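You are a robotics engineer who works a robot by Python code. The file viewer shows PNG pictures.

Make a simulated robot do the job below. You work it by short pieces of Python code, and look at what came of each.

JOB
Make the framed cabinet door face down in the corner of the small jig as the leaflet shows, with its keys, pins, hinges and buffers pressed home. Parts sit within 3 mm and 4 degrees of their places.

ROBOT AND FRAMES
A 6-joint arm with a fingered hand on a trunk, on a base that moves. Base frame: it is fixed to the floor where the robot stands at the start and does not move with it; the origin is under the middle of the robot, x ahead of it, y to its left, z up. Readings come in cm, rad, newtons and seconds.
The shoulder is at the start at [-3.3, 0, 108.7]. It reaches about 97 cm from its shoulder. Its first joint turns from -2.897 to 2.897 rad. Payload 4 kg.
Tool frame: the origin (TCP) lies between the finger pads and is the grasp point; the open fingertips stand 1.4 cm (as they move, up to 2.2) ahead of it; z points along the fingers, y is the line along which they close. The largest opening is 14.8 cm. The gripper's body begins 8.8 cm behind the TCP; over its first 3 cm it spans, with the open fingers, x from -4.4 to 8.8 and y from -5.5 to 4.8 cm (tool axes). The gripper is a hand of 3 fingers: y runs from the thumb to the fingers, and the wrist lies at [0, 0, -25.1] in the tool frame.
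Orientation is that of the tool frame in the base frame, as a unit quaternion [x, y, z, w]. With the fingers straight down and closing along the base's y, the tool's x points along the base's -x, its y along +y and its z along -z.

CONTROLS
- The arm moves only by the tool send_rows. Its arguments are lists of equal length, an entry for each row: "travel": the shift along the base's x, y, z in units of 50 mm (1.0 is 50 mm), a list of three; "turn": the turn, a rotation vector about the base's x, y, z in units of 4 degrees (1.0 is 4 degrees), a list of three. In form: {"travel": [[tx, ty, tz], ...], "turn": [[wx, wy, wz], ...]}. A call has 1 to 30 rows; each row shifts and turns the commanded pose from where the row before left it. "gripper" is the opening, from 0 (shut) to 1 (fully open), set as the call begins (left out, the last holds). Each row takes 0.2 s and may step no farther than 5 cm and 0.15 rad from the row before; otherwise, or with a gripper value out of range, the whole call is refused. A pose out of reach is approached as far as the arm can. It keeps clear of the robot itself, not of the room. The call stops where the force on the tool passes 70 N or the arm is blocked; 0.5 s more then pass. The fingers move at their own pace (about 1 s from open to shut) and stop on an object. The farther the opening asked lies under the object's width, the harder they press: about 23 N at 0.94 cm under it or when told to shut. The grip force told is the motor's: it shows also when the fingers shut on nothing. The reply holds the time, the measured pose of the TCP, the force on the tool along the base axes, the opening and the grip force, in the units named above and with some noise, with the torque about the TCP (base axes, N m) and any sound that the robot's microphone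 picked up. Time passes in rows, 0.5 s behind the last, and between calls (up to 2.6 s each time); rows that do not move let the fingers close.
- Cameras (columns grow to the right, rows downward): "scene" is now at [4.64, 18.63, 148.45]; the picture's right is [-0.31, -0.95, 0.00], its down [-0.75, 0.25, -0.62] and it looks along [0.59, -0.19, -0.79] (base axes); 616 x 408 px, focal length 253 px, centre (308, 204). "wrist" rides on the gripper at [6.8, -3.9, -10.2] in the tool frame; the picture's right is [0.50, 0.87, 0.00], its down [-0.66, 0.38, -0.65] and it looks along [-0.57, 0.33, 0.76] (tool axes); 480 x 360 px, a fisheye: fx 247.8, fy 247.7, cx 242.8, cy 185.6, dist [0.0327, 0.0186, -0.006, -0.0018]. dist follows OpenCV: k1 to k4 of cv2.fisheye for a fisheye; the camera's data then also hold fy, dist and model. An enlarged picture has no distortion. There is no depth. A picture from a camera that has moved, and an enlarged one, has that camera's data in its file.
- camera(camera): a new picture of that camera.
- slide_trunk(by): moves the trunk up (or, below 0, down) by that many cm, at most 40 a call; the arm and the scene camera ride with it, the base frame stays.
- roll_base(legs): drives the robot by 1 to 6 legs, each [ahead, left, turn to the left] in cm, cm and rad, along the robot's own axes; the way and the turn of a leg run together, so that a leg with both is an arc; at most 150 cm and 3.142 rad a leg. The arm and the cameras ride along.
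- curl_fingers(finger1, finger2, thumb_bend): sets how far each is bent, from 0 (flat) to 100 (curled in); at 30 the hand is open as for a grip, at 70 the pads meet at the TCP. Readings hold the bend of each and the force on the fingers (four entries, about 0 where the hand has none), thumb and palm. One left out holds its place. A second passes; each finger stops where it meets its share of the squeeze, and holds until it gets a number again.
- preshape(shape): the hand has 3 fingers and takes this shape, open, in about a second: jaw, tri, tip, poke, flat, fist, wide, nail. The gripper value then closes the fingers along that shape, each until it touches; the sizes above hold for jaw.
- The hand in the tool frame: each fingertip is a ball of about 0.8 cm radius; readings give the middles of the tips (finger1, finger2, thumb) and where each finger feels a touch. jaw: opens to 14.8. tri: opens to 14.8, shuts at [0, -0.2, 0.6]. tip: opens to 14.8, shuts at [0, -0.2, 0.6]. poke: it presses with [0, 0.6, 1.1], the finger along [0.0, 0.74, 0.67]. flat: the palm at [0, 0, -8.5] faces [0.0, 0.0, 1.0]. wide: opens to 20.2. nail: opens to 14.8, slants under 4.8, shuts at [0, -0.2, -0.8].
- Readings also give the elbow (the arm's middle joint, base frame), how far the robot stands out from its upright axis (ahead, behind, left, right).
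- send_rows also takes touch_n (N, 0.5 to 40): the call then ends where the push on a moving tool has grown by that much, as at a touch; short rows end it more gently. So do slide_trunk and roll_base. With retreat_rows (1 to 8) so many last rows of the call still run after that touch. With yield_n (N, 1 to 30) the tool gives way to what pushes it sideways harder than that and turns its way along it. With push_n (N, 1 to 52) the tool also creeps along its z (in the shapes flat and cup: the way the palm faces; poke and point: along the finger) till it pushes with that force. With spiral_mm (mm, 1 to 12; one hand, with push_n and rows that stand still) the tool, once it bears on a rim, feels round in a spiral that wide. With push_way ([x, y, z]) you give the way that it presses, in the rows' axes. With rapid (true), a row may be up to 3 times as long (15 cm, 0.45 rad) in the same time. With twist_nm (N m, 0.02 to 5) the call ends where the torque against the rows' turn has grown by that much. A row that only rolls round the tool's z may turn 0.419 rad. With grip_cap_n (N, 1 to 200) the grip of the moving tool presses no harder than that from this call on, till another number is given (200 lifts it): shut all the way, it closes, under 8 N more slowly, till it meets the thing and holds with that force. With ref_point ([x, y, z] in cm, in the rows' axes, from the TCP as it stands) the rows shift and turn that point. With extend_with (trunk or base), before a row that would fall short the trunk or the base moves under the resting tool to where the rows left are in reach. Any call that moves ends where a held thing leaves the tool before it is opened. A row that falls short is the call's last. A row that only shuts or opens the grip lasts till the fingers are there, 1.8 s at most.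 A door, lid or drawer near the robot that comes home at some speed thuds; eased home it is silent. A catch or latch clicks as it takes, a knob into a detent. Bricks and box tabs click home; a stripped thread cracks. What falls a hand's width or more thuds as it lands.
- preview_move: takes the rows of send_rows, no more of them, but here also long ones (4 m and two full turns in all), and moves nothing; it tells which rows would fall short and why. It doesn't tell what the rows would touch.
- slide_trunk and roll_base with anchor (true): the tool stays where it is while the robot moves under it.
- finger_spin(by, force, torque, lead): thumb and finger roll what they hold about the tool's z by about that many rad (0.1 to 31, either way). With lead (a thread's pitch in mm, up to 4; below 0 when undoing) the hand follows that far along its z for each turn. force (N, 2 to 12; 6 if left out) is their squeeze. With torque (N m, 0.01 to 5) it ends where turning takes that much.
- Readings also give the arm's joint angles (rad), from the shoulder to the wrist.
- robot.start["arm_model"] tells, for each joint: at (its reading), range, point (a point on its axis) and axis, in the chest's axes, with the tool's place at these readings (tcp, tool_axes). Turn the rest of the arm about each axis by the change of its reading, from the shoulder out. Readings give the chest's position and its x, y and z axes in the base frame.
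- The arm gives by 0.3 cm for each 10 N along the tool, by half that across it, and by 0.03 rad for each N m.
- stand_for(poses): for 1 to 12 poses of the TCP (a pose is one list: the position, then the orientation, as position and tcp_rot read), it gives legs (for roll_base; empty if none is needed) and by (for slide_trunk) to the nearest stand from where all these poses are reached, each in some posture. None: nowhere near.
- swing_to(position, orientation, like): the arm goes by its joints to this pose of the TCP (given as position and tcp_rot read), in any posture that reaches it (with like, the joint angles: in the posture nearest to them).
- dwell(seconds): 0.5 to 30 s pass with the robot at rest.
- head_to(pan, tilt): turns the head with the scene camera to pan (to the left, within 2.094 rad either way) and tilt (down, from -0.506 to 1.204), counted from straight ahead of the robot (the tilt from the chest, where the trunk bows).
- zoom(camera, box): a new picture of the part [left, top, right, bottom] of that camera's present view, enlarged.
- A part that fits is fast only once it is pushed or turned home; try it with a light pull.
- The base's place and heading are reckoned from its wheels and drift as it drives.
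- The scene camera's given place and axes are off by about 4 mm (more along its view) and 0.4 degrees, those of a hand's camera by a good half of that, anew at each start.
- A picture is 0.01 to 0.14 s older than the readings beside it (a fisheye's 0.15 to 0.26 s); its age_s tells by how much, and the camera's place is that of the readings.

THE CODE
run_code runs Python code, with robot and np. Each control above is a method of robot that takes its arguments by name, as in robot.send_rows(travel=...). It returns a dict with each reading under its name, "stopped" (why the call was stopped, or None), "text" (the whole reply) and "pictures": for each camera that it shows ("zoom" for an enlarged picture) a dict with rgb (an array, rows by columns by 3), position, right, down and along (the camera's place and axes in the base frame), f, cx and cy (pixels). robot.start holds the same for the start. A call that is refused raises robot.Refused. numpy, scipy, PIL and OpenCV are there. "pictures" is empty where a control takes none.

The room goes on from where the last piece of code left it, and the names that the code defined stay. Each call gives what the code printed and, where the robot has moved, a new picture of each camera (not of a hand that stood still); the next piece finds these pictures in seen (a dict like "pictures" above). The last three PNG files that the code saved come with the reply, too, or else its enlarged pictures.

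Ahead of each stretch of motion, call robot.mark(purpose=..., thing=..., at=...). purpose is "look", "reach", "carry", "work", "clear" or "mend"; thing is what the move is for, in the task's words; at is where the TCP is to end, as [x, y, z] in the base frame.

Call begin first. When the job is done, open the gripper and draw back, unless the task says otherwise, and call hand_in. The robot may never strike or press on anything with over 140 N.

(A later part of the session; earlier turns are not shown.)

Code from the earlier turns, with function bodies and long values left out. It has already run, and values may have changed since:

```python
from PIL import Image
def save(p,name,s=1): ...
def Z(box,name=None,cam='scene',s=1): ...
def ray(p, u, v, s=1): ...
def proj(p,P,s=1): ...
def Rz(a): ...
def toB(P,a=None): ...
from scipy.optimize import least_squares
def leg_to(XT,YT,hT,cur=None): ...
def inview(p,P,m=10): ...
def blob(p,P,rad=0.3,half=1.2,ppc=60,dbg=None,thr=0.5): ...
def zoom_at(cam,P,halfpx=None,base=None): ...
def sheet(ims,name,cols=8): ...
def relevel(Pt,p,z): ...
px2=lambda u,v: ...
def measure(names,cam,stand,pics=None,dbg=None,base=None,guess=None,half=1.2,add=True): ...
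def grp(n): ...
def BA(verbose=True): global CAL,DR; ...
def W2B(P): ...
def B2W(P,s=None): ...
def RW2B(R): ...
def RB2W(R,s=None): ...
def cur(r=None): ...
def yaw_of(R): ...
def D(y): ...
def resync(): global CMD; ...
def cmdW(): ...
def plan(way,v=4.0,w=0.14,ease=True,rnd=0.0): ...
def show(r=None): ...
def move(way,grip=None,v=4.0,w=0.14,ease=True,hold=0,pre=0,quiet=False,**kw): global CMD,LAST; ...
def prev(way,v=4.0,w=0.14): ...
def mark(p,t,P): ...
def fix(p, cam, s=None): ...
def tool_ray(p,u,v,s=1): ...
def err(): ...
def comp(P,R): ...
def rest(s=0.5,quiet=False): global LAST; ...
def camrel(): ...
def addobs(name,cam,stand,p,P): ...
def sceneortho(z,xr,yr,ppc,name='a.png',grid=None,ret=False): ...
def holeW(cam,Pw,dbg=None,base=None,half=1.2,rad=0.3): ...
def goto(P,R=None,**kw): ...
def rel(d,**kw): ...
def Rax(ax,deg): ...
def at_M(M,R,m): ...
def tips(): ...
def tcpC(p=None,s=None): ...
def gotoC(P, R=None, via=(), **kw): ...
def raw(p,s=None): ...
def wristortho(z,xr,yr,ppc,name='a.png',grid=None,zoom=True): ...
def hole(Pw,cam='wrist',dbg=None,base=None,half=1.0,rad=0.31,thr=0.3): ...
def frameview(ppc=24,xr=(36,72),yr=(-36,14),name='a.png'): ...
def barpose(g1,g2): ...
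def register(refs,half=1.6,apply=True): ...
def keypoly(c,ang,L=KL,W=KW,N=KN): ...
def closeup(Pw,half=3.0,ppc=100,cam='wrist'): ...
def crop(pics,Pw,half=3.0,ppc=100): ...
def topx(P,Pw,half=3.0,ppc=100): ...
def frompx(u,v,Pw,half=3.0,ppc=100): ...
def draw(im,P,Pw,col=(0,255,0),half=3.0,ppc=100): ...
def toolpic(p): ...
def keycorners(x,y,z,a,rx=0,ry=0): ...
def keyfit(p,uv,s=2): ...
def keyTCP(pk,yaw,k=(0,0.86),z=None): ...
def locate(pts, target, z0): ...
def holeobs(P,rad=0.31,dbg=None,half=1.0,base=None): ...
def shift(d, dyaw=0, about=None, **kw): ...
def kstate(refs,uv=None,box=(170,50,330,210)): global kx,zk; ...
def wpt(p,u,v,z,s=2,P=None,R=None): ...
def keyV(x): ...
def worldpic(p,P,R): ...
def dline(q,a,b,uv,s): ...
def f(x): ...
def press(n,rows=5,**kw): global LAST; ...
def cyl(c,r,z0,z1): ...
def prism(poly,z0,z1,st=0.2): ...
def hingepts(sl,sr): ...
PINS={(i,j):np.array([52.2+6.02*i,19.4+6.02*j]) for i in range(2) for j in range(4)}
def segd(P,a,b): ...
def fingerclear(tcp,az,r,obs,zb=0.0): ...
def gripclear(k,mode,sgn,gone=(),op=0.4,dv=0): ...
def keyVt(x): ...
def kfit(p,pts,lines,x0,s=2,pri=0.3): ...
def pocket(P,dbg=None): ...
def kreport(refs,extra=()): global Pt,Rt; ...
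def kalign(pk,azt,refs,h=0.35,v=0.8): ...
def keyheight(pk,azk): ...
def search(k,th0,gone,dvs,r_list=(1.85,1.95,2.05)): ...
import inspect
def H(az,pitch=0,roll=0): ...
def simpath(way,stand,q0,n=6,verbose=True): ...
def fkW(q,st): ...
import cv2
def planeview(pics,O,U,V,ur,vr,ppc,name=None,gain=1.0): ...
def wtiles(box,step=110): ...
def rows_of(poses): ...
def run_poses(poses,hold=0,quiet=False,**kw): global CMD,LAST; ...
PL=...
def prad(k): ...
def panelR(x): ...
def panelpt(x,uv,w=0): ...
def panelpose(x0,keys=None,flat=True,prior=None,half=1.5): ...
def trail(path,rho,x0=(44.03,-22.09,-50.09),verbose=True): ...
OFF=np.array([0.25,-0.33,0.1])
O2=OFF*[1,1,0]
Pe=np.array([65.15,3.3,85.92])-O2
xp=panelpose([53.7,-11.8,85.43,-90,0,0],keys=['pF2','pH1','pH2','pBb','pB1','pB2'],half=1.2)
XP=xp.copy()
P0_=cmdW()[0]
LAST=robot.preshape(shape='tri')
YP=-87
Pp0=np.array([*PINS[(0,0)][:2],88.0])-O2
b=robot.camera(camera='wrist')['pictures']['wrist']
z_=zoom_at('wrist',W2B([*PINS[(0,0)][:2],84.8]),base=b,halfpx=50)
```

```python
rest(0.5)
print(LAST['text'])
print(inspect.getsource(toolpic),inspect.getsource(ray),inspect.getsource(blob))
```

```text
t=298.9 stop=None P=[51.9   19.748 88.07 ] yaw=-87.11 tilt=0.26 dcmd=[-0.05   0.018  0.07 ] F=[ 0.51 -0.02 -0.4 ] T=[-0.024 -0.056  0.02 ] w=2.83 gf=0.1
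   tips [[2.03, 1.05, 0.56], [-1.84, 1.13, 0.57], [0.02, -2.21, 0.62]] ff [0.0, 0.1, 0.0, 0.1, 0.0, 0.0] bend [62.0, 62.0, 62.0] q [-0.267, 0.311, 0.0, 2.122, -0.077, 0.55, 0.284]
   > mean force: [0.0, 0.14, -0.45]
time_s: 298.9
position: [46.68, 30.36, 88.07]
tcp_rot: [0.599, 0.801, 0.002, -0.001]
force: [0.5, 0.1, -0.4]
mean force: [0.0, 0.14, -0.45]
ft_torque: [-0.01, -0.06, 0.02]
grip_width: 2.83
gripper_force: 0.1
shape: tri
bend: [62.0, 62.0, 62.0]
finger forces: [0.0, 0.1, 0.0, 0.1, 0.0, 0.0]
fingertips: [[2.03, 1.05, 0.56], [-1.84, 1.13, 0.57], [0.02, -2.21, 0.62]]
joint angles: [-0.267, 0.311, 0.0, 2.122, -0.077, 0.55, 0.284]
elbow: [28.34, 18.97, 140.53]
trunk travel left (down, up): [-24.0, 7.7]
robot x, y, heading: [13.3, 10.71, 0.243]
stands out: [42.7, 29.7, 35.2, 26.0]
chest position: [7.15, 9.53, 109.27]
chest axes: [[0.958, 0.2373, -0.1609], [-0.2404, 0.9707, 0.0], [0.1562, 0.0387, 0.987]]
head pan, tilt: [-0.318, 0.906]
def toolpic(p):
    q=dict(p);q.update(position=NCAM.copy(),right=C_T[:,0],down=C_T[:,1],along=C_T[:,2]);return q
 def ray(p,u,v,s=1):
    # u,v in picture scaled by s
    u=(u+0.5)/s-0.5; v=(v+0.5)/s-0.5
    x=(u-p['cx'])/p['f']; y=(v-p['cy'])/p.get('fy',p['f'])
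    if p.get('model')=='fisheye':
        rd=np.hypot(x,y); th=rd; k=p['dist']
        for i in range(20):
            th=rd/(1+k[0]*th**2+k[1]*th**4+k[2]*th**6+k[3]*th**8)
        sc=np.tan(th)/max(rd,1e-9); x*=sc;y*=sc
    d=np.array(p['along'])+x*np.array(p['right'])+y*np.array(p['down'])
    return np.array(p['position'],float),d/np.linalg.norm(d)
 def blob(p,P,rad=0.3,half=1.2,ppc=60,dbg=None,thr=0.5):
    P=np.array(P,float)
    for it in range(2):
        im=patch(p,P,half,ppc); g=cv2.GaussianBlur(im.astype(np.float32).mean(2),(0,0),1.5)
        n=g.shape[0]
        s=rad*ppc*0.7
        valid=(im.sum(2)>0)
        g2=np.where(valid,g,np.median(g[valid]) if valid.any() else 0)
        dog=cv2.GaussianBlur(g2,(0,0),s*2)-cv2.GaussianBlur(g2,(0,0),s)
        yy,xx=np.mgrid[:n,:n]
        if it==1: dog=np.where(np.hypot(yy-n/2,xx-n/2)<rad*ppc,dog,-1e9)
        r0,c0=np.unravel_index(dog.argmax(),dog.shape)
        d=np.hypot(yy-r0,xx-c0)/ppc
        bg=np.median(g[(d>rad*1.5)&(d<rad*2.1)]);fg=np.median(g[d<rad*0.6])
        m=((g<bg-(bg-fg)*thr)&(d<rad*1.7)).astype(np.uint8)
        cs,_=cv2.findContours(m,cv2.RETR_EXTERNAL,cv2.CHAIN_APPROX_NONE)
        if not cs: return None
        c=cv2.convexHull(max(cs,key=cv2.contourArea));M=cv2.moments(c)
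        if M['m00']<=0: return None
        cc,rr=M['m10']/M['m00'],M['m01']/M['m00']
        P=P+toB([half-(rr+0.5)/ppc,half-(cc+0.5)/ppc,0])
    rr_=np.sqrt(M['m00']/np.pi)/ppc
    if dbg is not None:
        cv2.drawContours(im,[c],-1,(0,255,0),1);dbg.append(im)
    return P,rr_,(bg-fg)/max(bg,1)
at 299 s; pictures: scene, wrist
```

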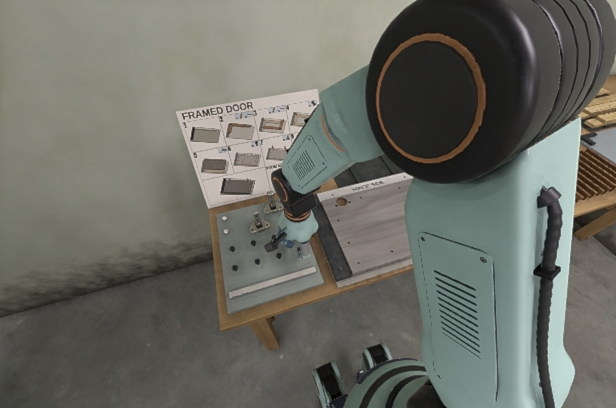

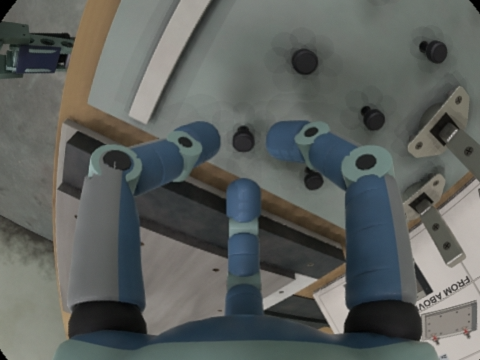

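```python
def darkmask(rgb,thr=None):
    g=cv2.GaussianBlur(rgb.astype(np.float32),(0,0),1.5)
    blue=(g[...,2]-g[...,0])>0.22*g[...,2]+4
    v=g.mean(2);bg=np.percentile(v[~blue],70);fg=np.percentile(v[~blue],1.5)
    t=thr or (0.5*(bg+fg)) if thr else min(0.5*(bg+fg),fg+45)
    return (v<t)&~blue,blue
def outline(z,uv,maskf=darkmask,rmax=None,step=4):
    m,blue=maskf(z['rgb'])
    m=cv2.morphologyEx(m.astype(np.uint8),cv2.MORPH_CLOSE,np.ones((7,7),np.uint8))
    m=cv2.morphologyEx(m,cv2.MORPH_OPEN,np.ones((5,5),np.uint8))
    cs,_=cv2.findContours(m,cv2.RETR_EXTERNAL,cv2.CHAIN_APPROX_NONE)
    cs=[c_ for c_ in cs if cv2.contourArea(c_)>300]
    if not cs: return None
    c_=max(cs,key=lambda c_:cv2.pointPolygonTest(c_,(float(uv[0]),float(uv[1])),True))[:,0,:]
    db=cv2.distanceTransform((~blue).astype(np.uint8),cv2.DIST_L2,3);h,w=m.shape
    ok=(db[c_[:,1],c_[:,0]]>6)&(c_[:,0]>2)&(c_[:,0]<w-3)&(c_[:,1]>2)&(c_[:,1]<h-3)
    return c_[ok][::step].astype(float)
def rays(p,uv):
    d=np.array(p['along'])+((uv[:,0]-p['cx'])/p['f'])[:,None]*np.array(p['right'])+((uv[:,1]-p['cy'])/p.get('fy',p['f']))[:,None]*np.array(p['down'])
    return np.array(p['position'],float),d/np.linalg.norm(d,axis=1)[:,None]
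def sdist(o,d,top,ax,prof):
    # prof: (h,r) circles along ax from top
    C=top+prof[:,:1]*ax;t=((C-o)@ax)[None,:]/(d@ax)[:,None]
    Q=o+t[...,None]*d[:,None,:]-C[None]
    return (np.linalg.norm(Q,axis=2)-prof[:,1]).min(1)
def mkprof(pts,dh=0.04):
    out=[]
    for (h0,r0),(h1,r1) in zip(pts[:-1],pts[1:]):
        n=max(2,int(abs(h1-h0)/dh)+1);out+=list(zip(np.linspace(h0,h1,n),np.linspace(r0,r1,n)))
    return np.array(out)
def tool2(Pw,P,R): return R.T@(np.array(Pw,float)-P)
def wz(Pt_tool,half=45,base=None):
    b=base or robot.camera(camera='wrist')['pictures']['wrist']
    u,v=proj(toolpic(b),Pt_tool)[0]
    if not(8<u<472 and 8<v<352): return None
    u=np.clip(u,half,480-half);v=np.clip(v,half,360-half)
    return Z([u-half,v-half,u+half,v+half],cam='wrist')
def toolcam(z):
    # zoom pictures have their own axes: express them in the tool frame by way of the full picture
    b=robot.camera(camera='wrist')['pictures']['wrist']
    return b
b=robot.camera(camera='wrist')['pictures']['wrist'];z_=zoom_at('wrist',W2B([52.2,25.42,84.8]),base=b)
print({k:v for k,v in b.items() if k!='rgb'});print({k:v for k,v in z_.items() if k!='rgb'})
```

```text
{'position': array([41.01, 35.75, 98.24]), 'right': array([0.689, 0.725, 0.007]), 'down': array([ 0.546, -0.525,  0.653]), 'along': array([ 0.477, -0.446, -0.757]), 'f': 247.8, 'cx': 242.8, 'cy': 185.6, 'fy': 247.7, 'dist': array([ 0.033,  0.019, -0.006, -0.002]), 'model': 'fisheye', 'age_s': 0.188}
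{'position': array([41.01, 35.75, 98.24]), 'right': array([0.689, 0.725, 0.007]), 'down': array([ 0.546, -0.525,  0.653]), 'along': array([ 0.477, -0.446, -0.757]), 'f': 1085.8, 'cx': -68.6, 'cy': 828.0, 'age_s': 0.188}
at 299 s; pictures: 1694_zoom.png
```

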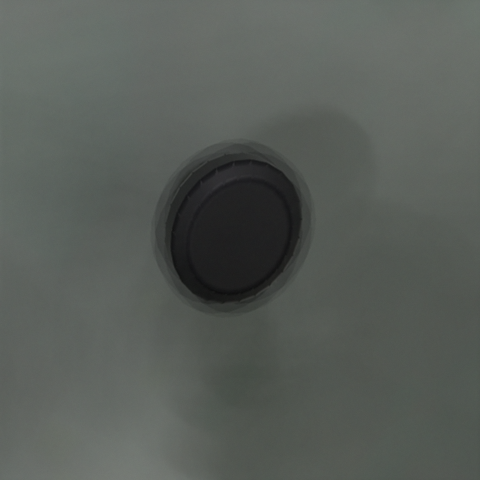

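```python
Pm,Rm=cur();Pq=Pm+OFF;Rq=tcpC()[1]
data=[];dbg=[]
for k in [(0,0),(0,1),(1,1),(1,2)]:
    pt=tool2([*PINS[k],84.9],Pq,Rq);z_=wz(pt,half=32,base=b);tp_=toolpic(z_)
    uv=outline(z_,proj(tp_,pt)[0]);o,d=rays(worldpic(z_,Pq,Rq),uv);data.append((k,o,d,uv,z_))
    im=z_['rgb'].copy()
    for u,v in uv.astype(int): cv2.circle(im,(u,v),1,(0,255,0),-1)
    dbg.append(im)
Image.fromarray(np.hstack(dbg)).save('a.png')
DOWN=np.array([0,0,-1.])
def f(x):
    prof=mkprof([(0,x[0]-x[1]),(x[1],x[0]),(x[2],x[0]),(x[2]+0.01,x[3]),(x[2]+0.9,x[3])])
    return np.concatenate([sdist(o,d,np.array([x[5+2*i],x[6+2*i],x[4]]),DOWN,prof) for i,(k,o,d,uv,z_) in enumerate(data)]+[[3*(x[8]-x[6]-6.01)]])
x0=np.r_[0.7,0.15,0.7,0.3,85.15,np.concatenate([PINS[k] for k,*_ in data])]
s=least_squares(f,x0,loss='soft_l1',f_scale=0.01,diff_step=None,x_scale=0.1);print(np.round(s.x,3),np.abs(s.fun).mean())
```

```text
[ 0.716  0.307  0.899  0.444 85.507 52.288 19.399 52.295 25.404 58.278 25.441 58.28  31.478] 0.01816760355164865
at 299 s; pictures: a.png
```

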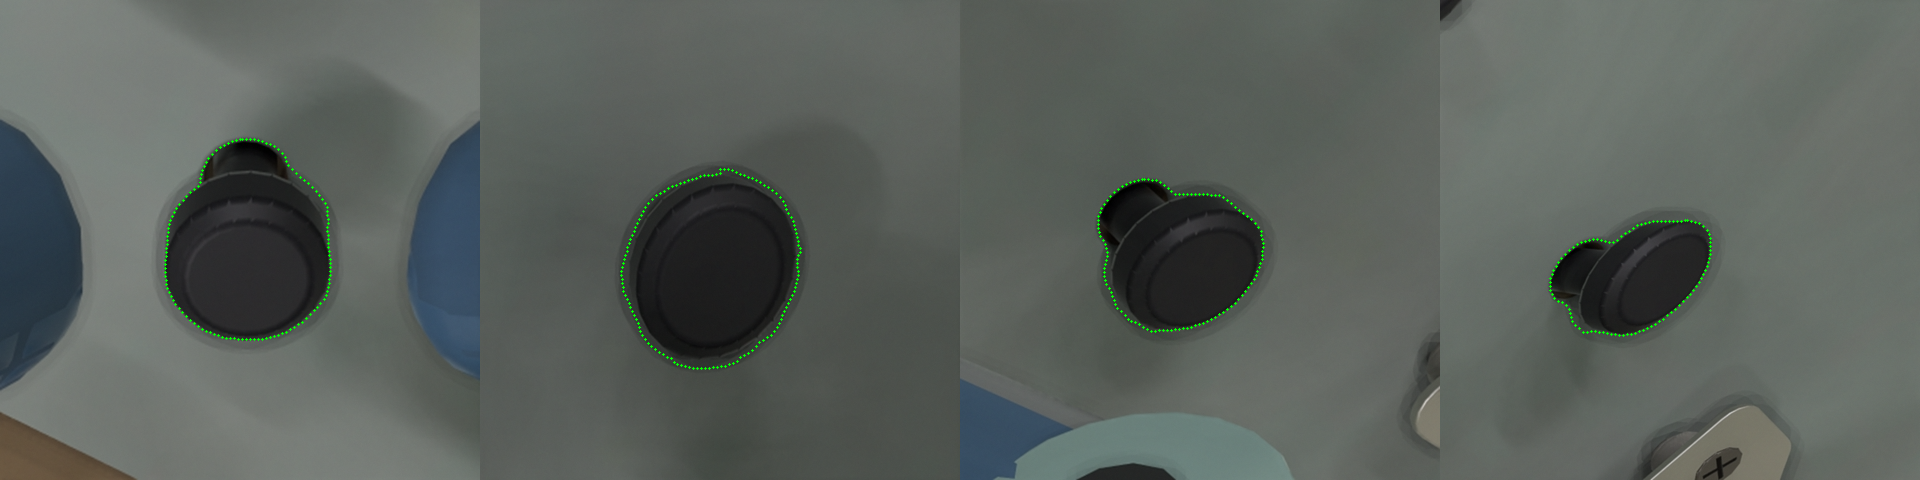

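```python
def darkmask(rgb,frac=0.5):
    g=cv2.GaussianBlur(rgb.astype(np.float32),(0,0),1.2)
    blue=(g[...,2]-g[...,0])>0.2*g[...,2]+4
    v=g.mean(2);bg=np.percentile(v[~blue],70)
    return (v<frac*bg)&~blue,blue
data=[];dbg=[]
for k in [(0,0),(0,1),(1,1),(1,2)]:
    pt=tool2([*PINS[k],84.9],Pq,Rq);z_=wz(pt,half=32,base=b);tp_=toolpic(z_)
    uv=outline(z_,proj(tp_,pt)[0],maskf=darkmask);o,d=rays(worldpic(z_,Pq,Rq),uv);data.append((k,o,d,uv,z_))
    im=(255*(z_['rgb']/255.)**0.6).astype(np.uint8)
    for u,v in uv.astype(int): cv2.circle(im,(u,v),1,(0,255,0),-1)
    dbg.append(im)
Image.fromarray(np.hstack(dbg)).save('a.png')
def f(x):
    prof=mkprof([(0,x[0]-0.15),(0.15,x[0]),(x[2],x[0]),(x[2]+0.01,0.3),(x[1]-0.02,0.3),(x[1],x[3])],dh=10)
    prof=np.r_[mkprof([(0,x[0]-0.15),(0.15,x[0])]),np.c_[np.linspace(0.15,x[2],15),np.full(15,x[0])],np.c_[np.linspace(x[2],x[1],25),np.full(25,0.3)],[[x[1],x[3]]]]
    return np.concatenate([sdist(o,d,np.array([x[5+2*i],x[6+2*i],x[4]]),DOWN,prof) for i,(k,o,d,uv,z_) in enumerate(data)]+[[3*(x[8]-x[6]-6.01)]])
x0=np.r_[0.7,1.6,0.7,0.38,85.15,np.concatenate([PINS[k] for k,*_ in data])]
s=least_squares(f,x0,loss='soft_l1',f_scale=0.01,x_scale=0.1);print(np.round(s.x,3),np.abs(s.fun).mean())
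```

```text
[ 0.688  1.687  0.562  0.412 85.396 52.27  19.413 52.256 25.422 58.253 25.454 58.242 31.471] 0.008974731654061915
at 299 s; pictures: a.png
```

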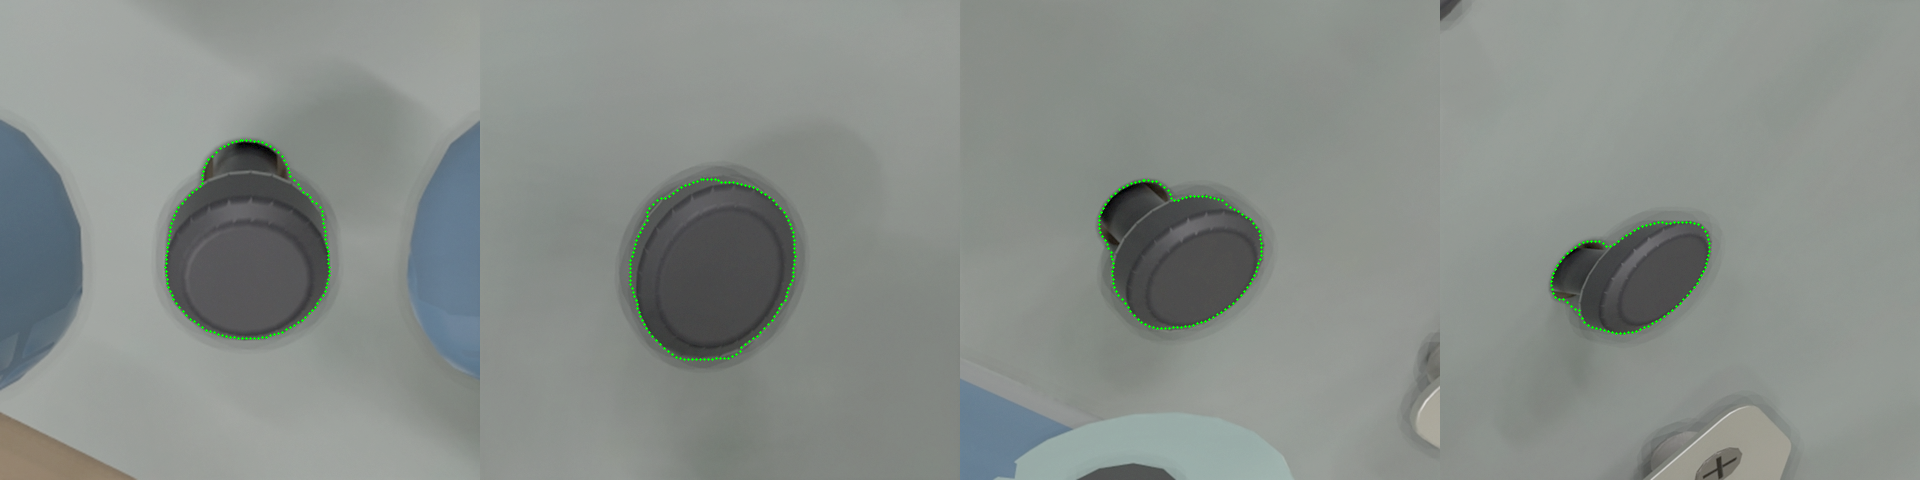

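```python
PROF_T=np.r_[mkprof([(0,0.53),(0.15,0.685)]),np.c_[np.linspace(0.15,0.55,12),np.full(12,0.685)],np.c_[np.linspace(0.55,1.69,25),np.full(25,0.3)],[[1.69,0.41]]]
d_=np.array([52.27,19.413,85.396-0.37+0.6])-Pq
Pg=cmdW()[0]+d_;print(Pg)
mark('reach','pin',Pg)
move([(Pg+[0,0,0.8],None),(Pg,None)],v=1.2,hold=1,quiet=True)
move([],grip=0.0,grip_cap_n=12,hold=4)
z0_=wz([0,0,0.9],half=45);save(z0_,'a.png',2)
```

```text
[52.07  19.725 85.456]
t=301.9 stop=None P=[52.016 19.802 85.41 ] yaw=-87.11 tilt=0.26 dcmd=[-0.054  0.077 -0.046] F=[-0.335 -0.537 -0.6  ] T=[-0.014 -0.017  0.01 ] w=1.0 gf=8.6
   tips [[1.08, 0.55, 0.62], [-1.24, 0.61, 0.54], [0.06, -1.18, 0.57]] ff [7.6, 8.4, 0.1, 0.0, 7.8, 0.1] bend [68.0, 67.0, 67.0] q [-0.264, 0.37, 0.0, 2.124, -0.084, 0.489, 0.291]
   > mean force: [-0.13, -0.26, 0.29]
   > touch: [[0.63, 0.36, 0.48], [-0.67, 0.48, 0.56], [-0.02, -0.59, 0.55]]
   > joints allow a turn about the tool's z of: [2.618, -3.316]
at 302 s; pictures: scene, wrist, a.png
```

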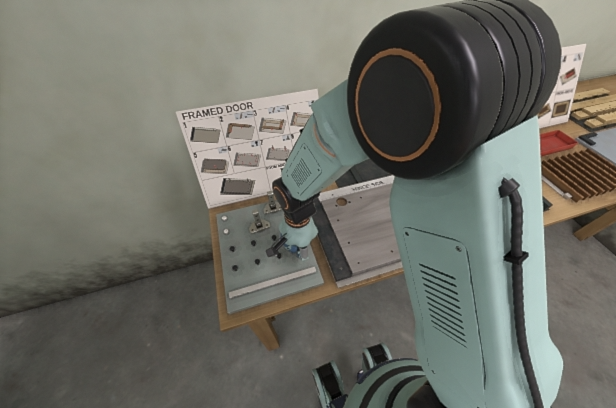

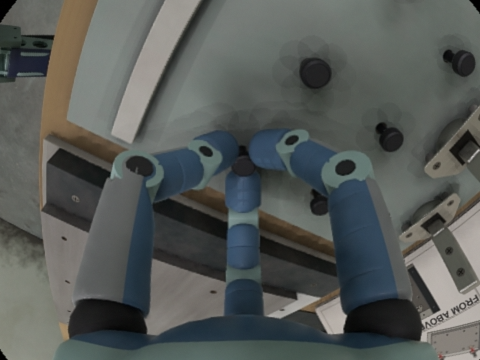

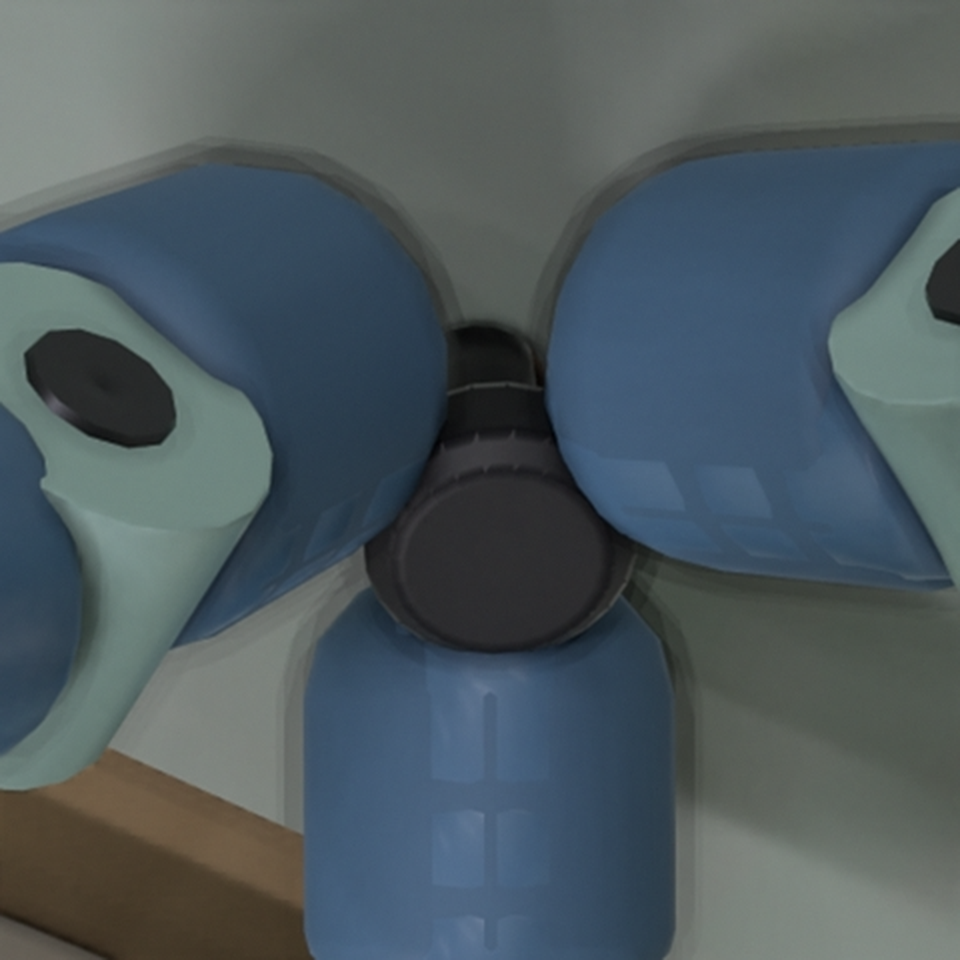

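```python
HOLES={k:panelpt(XP,PL[k]) for k in PL}
P0_=cmdW()[0];Ph=np.array([*HOLES['pB1'][:2],89.6])-O2
mark('carry','pin',Ph)
move([(P0_+[0,0,2.0],None),(P0_+[0.3,-0.8,4.0],None),(Ph+[-0.5,1.5,0.4],None),(Ph,None)],v=2.5,hold=2)
b=robot.camera(camera='wrist')['pictures']['wrist']
z1_=wz([0,0,2.0],half=45,base=b);save(z1_,'a.png',2)
save(zoom_at('scene',W2B(Ph-[0,0,2]),halfpx=30),'b.png',2)
```

```text
t=304.3 stop=None P=[57.42   5.973 89.67 ] yaw=-87.11 tilt=0.26 dcmd=[-0.083  0.034  0.07 ] F=[ 0.151 -0.654 -0.7  ] T=[-0.019  0.005  0.05 ] w=1.0 gf=8.4
   tips [[1.08, 0.55, 0.62], [-1.24, 0.61, 0.54], [0.06, -1.18, 0.57]] ff [7.9, 8.1, 0.0, 0.0, 7.7, 0.0] bend [68.0, 67.0, 67.0] q [0.07, 0.349, 0.0, 1.969, 0.026, 0.661, -0.133]
   > mean force: [-0.33, -0.42, 0.13]
   > touch: [[0.63, 0.41, 0.41], [-0.69, 0.38, 0.56], [0.02, -0.57, 0.59]]
   > joints allow a turn about the tool's z of: [3.142, -2.793]
at 304 s; pictures: scene, wrist, a.png, b.png
```

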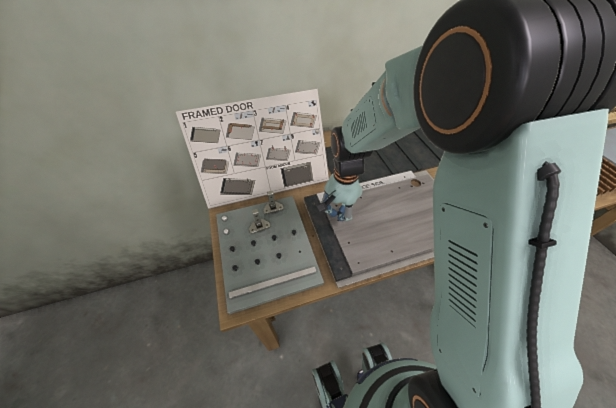

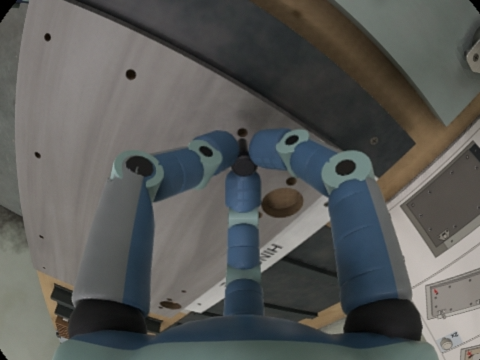

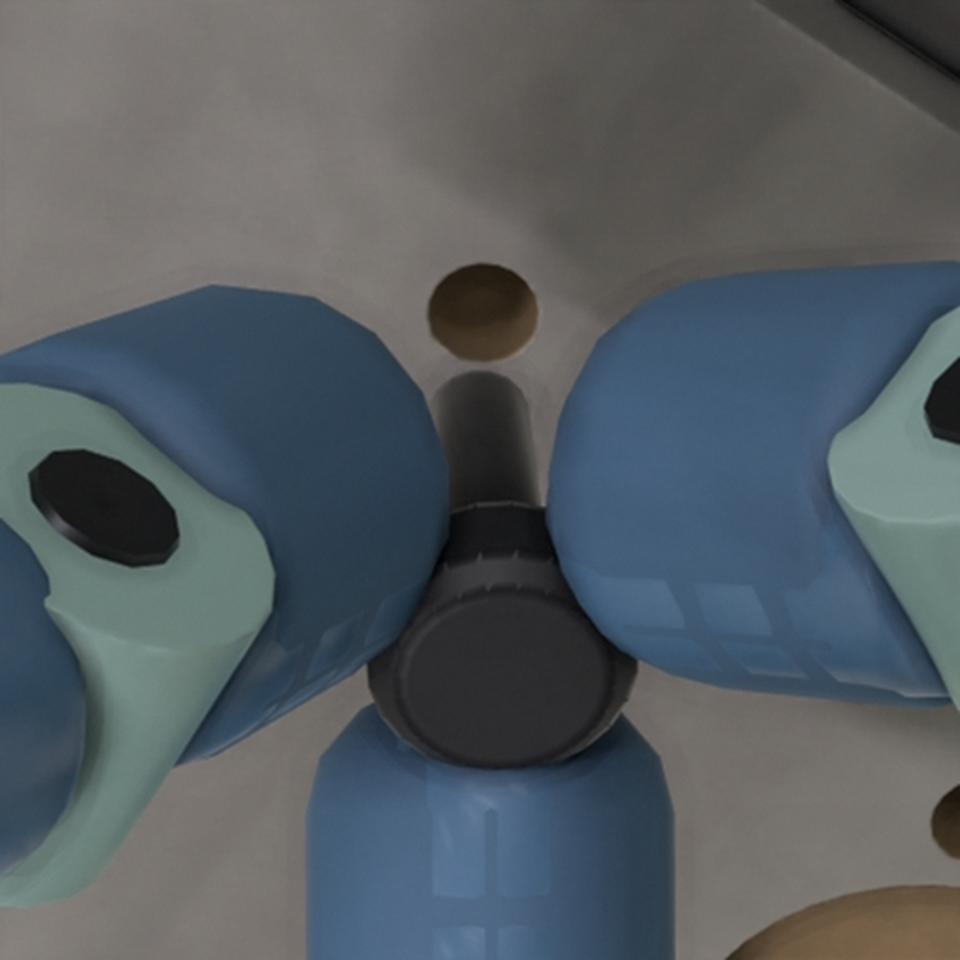

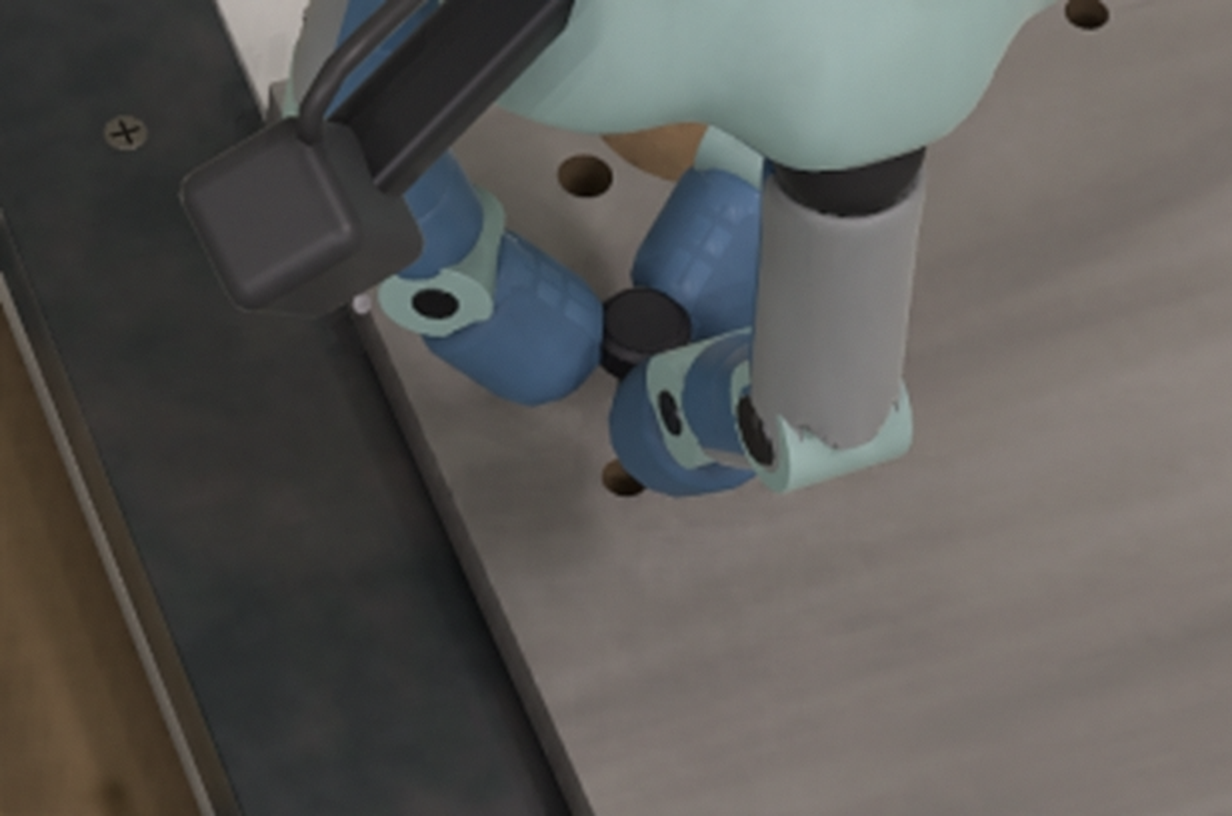

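```python
DONE=set()
def where(keys=None,maxn=5,verbose=True):
    # true TCP pose from the panel's open holes in the wrist view
    b=robot.camera(camera='wrist')['pictures']['wrist'];Pm,Rm=cur();Pq=Pm+OFF;Rq=tcpC(b)[1];obs=[]
    ks=keys or sorted([k for k in HOLES if k not in DONE],key=lambda k:np.linalg.norm(HOLES[k][:2]-Pq[:2]))[:9]
    for k in ks:
        pt=tool2(HOLES[k],Pq,Rq);z_=wz(pt,half=28,base=b)
        if z_ is None: continue
        wp=worldpic(z_,Pq,Rq);wb=dict(wp,position=toB(wp['position']),right=toB(wp['right']),down=toB(wp['down']),along=toB(wp['along']))
        dbg=[];r=blob(wb,toB(HOLES[k]),rad=prad(k),half=0.85,thr=0.3,dbg=dbg)
        if r is None or not(0.85*prad(k)<r[1]<1.25*prad(k)): continue
        im=dbg[0].astype(float);n=im.shape[0];yy,xx=np.mgrid[:n,:n];ring=np.hypot(yy-n/2,xx-n/2)<prad(k)*60*1.35
        if ((im[...,2]-im[...,0])>12)[ring].mean()>0.02: continue
        u,v=proj(wb,r[0])[0];obs.append((k,toolpic(z_),u,v))
        if len(obs)>=maxn: break
    def mod(x): return Pq+x[:3],Rz(np.radians(x[3]))@Rq
    def f(x):
        P,R=mod(x);return np.r_[np.concatenate([(proj(p,tool2(HOLES[k],P,R))[0]-[u,v])/p['f']*1000 for k,p,u,v in obs]),x[2]*10,x[3]*3]
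    s=least_squares(f,np.zeros(4),loss='soft_l1',f_scale=2);P,R=mod(s.x)
    if verbose: print('where',np.round(P,2),'off',np.round(P-Pm,2),'dyaw %.2f'%s.x[3],{k:np.round(np.hypot(*s.fun[2*i:2*i+2]),1).item() for i,(k,*_) in enumerate(obs)})
    return P,R,obs
Pt,Rt,obs=where()
def tz(p,u,v,z,s=1):
    o,d=ray(toolpic(p),u,v,s);return o+d*(z-o[2])/d[2]
for zz in (0.1,0.2,0.3): print('head',tz(z1_,504,680,zz,2),'width',np.linalg.norm(tz(z1_,370,668,zz+0.15,2)-tz(z1_,637,668,zz+0.15,2)))
for zz in (2.4,2.6,2.8,3.0): print('tip edge',tz(z1_,482,372,zz,2),'width',np.linalg.norm(tz(z1_,438,410,zz,2)-tz(z1_,528,410,zz,2)))
print('hole',tool2(HOLES['pB1'],Pt,Rt),tz(z1_,483,311,Pt[2]-85.43,2),Rt[:,2])
```

```text
where [57.75  5.62 89.59] off [ 0.33 -0.35 -0.08] dyaw -0.20 {'pB1': 1.4, 'pd4': 1.7, 'pB2': 2.0, 'pBb': 2.1, 'pF2': 2.7}
head [0.167 0.045 0.1  ] width 1.3670097875511031
head [0.102 0.084 0.2  ] width 1.3800912209247984
head [0.038 0.122 0.3  ] width 1.3931726542984924
tip edge [ 0.492 -0.273  2.4  ] width 0.5131103790376218
tip edge [ 0.392 -0.215  2.6  ] width 0.5212549882286963
tip edge [ 0.292 -0.157  2.8  ] width 0.5293995974197689
tip edge [ 0.192 -0.1    3.   ] width 0.5375442066108428
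hole [-0.032 -0.002  4.162] [-0.008  0.022  4.162] [ 0.002  0.004 -1.   ]
at 304 s; pictures: 1720_zoom.png, 1721_zoom.png, 1722_zoom.png
```

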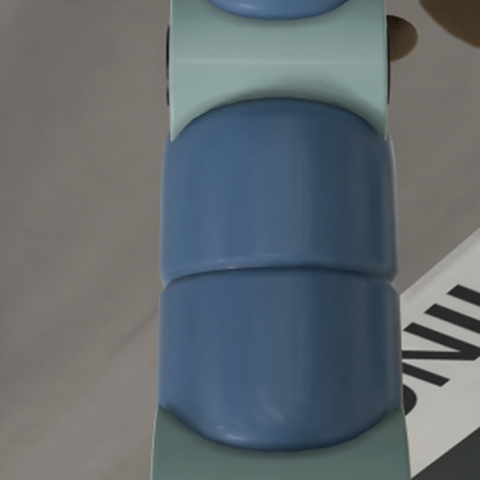

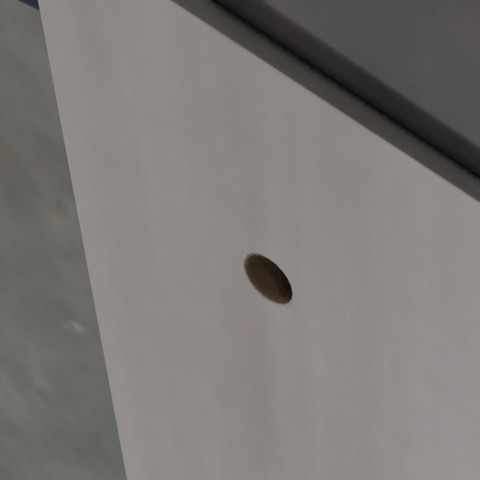

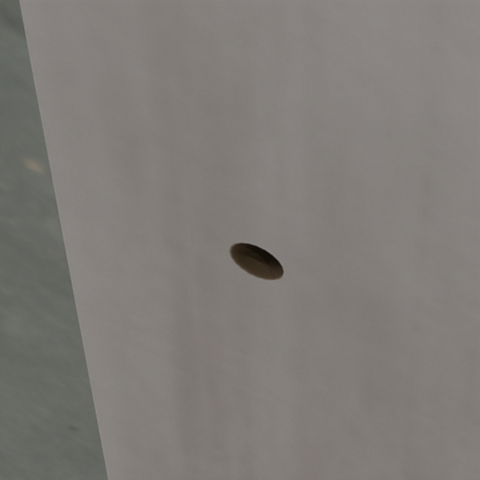

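```python
tip_=np.array([0.16,-0.085,2.67]);hl=tz(z1_,483,311,Pt[2]-85.43,2)
d_=Rt@(hl-tip_);print(d_)
Pm=cur()[0];P1=Pm+d_*[1,1,0];zc=Pm[2]+d_[2]   # reading height at which the tip meets the top
Pe=np.array([P1[0],P1[1],zc-1.0])
mark('carry','pin',Pe)
move([(np.array([P1[0],P1[1],zc+0.5]),None),(Pe,None)],v=0.35,ease=False,touch_n=4,hold=1)
print('depth',zc-cur()[0][2])
z2_=wz([0,0,1.2],half=45);save(z2_,'a.png',2)
```

```text
[ 0.117 -0.157 -1.492]
t=306.4 stop=stopped in row 8: the force on the tool changed by as much as was asked; the commanded pose now lies on the row's line, as far along as the tool got P=[57.547  5.902 87.58 ] yaw=-87.11 tilt=0.26 dcmd=[0.01  0.085 0.402] F=[ 0.65   0.564 -0.2  ] T=[-0.014 -0.017  0.02 ] w=0.91 gf=11.6
   tips [[1.15, 0.59, 0.5], [-1.1, 0.68, 0.6], [0.01, -1.09, 0.64]] ff [9.7, 11.0, 0.1, 0.0, 10.2, 0.1] bend [68.0, 67.0, 68.0] q [0.072, 0.389, 0.0, 1.976, 0.028, 0.613, -0.138]
   > touch: [[0.57, 0.38, 0.52], [-0.62, 0.35, 0.57], [-0.03, -0.6, 0.58]]
   > joints allow a turn about the tool's z of: [3.142, -2.793]
   > stopped in row 8: the force on the tool changed by as much as was asked; the commanded pose now lies on the row's line, as far along as the tool got
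depth 0.5975812752929528
at 306 s; pictures: scene, wrist, a.png
```

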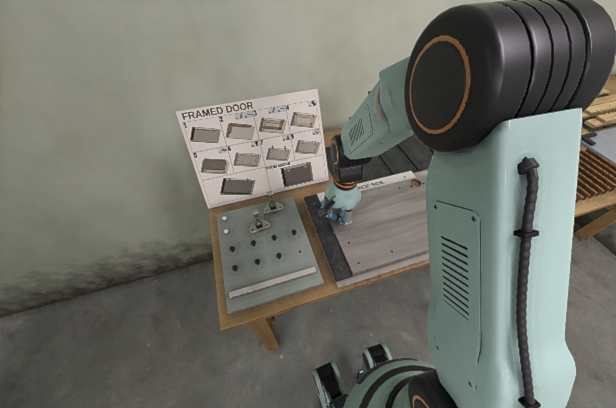

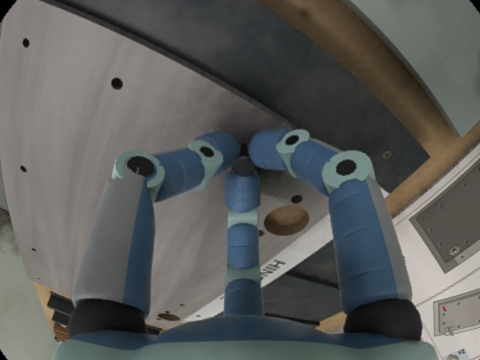

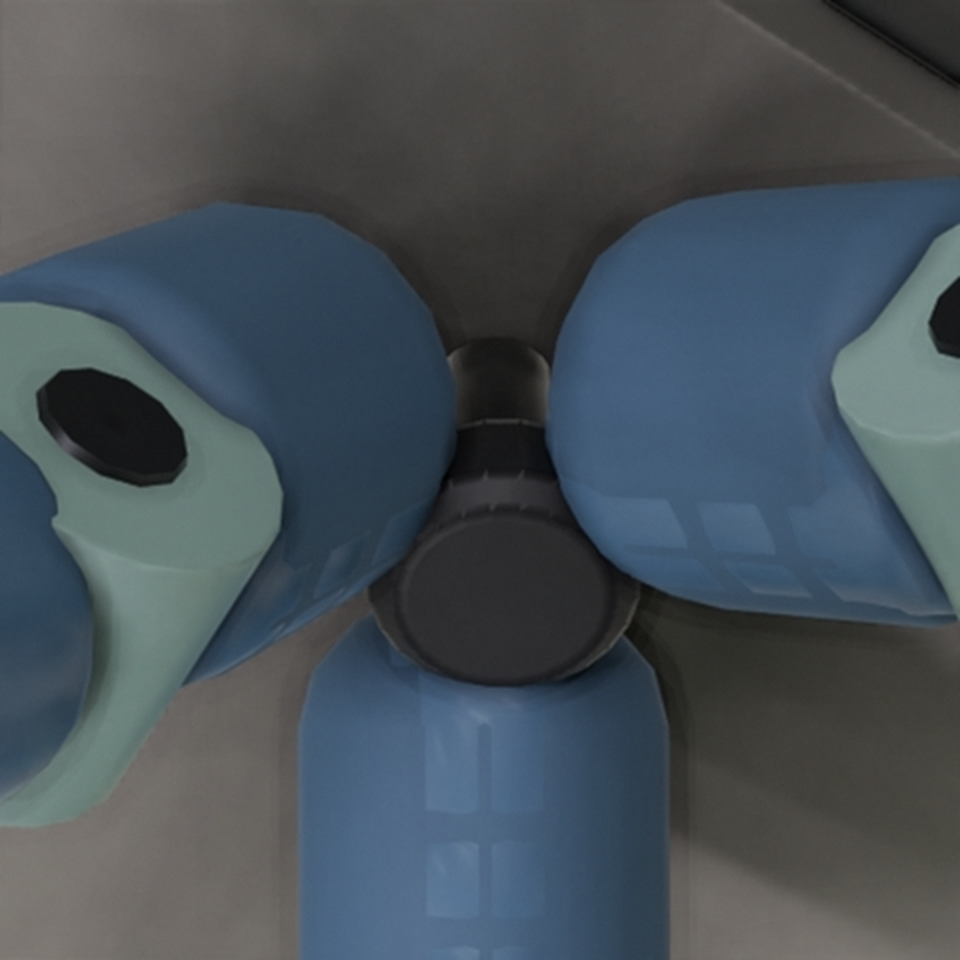

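```python
resync();mark('work','pin',cmdW()[0]-[0,0,0.45])
rel([0,0,-0.45],v=0.25,ease=False,hold=3)
z2_=wz([0,0,1.2],half=45);save(z2_,'a.png',2)
```

```text
t=307.5 stop=None P=[57.556  5.982 87.35 ] yaw=-87.11 tilt=0.34 dcmd=[0.009 0.08  0.22 ] F=[1.284 0.205 2.9  ] T=[-0.014 -0.017  0.01 ] w=0.95 gf=12.0
   tips [[1.15, 0.59, 0.5], [-1.1, 0.68, 0.6], [0.0, -1.12, 0.61]] ff [10.7, 11.9, 0.0, 0.0, 11.1, 0.1] bend [68.0, 68.0, 68.0] q [0.072, 0.396, 0.0, 1.976, 0.028, 0.606, -0.138]
   > mean force: [0.01, 0.34, 3.81]
   > touch: [[0.58, 0.43, 0.54], [-0.65, 0.38, 0.6], [-0.01, -0.6, 0.61]]
   > joints allow a turn about the tool's z of: [3.142, -2.793]
at 308 s; pictures: scene, wrist, a.png
```

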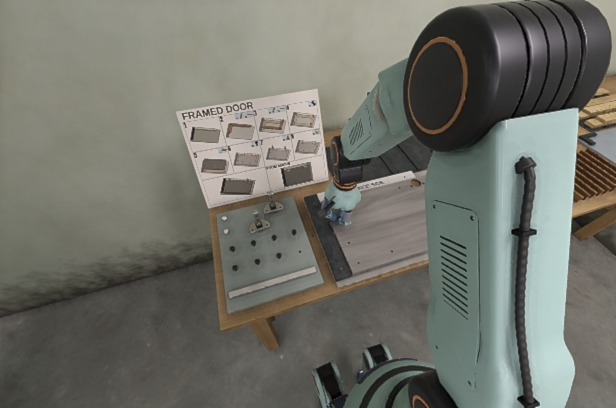

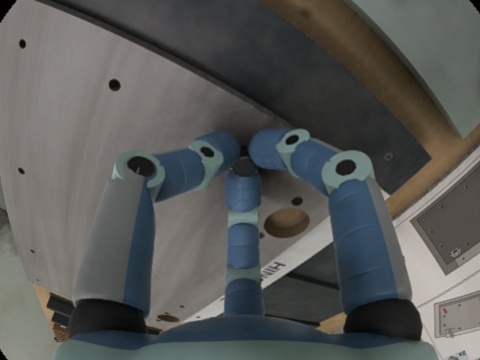

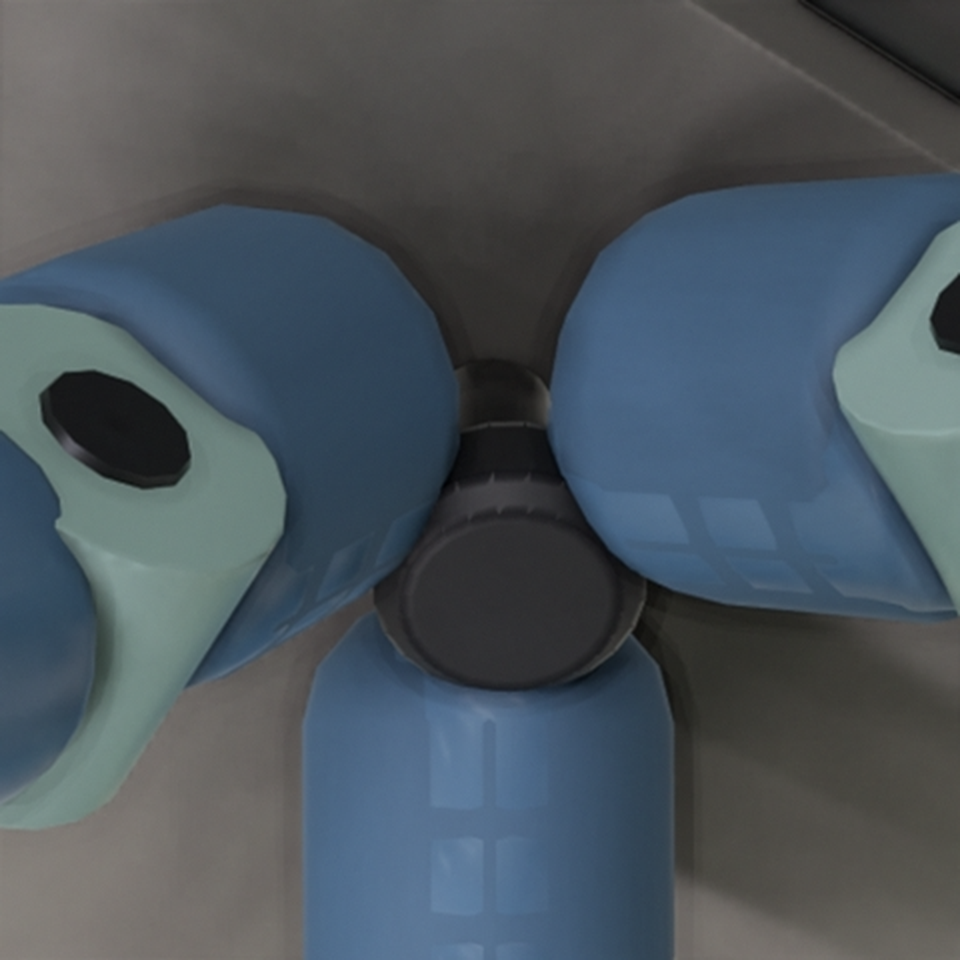

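```python
P0_=cur()[0];resync()
Pu=np.array([P0_[0]-0.02,P0_[1]-0.03,88.9])
mark('reach','pin',Pu)
move([(Pu,None)],grip=2.0/14.8,pre=2,v=1.0,hold=1)
z2_=wz([0,0,2.5],half=45);save(z2_,'a.png',2)
Pt,Rt,obs=where()
```

```text
t=309.5 stop=None P=[57.63   5.861 88.75 ] yaw=-87.11 tilt=0.26 dcmd=[ 0.094 -0.091 -0.15 ] F=[ 0.07   0.292 -0.7  ] T=[-0.034 -0.012  0.02 ] w=1.97 gf=0.1
   tips [[1.38, 0.92, 0.6], [-1.44, 0.97, 0.56], [0.01, -1.67, 0.63]] ff [0.0, 0.0, 0.1, 0.0, 0.0, 0.0] bend [65.0, 65.0, 64.0] q [0.072, 0.367, 0.0, 1.972, 0.026, 0.639, -0.136]
   > joints allow a turn about the tool's z of: [3.142, -2.793]
where [57.76  5.51 88.6 ] off [ 0.13 -0.35 -0.15] dyaw -0.15 {'pd4': 1.8, 'pB2': 3.3, 'pBb': 2.4, 'pF2': 1.1, 'pH1': 4.0}
at 310 s; pictures: scene, wrist, a.png
```

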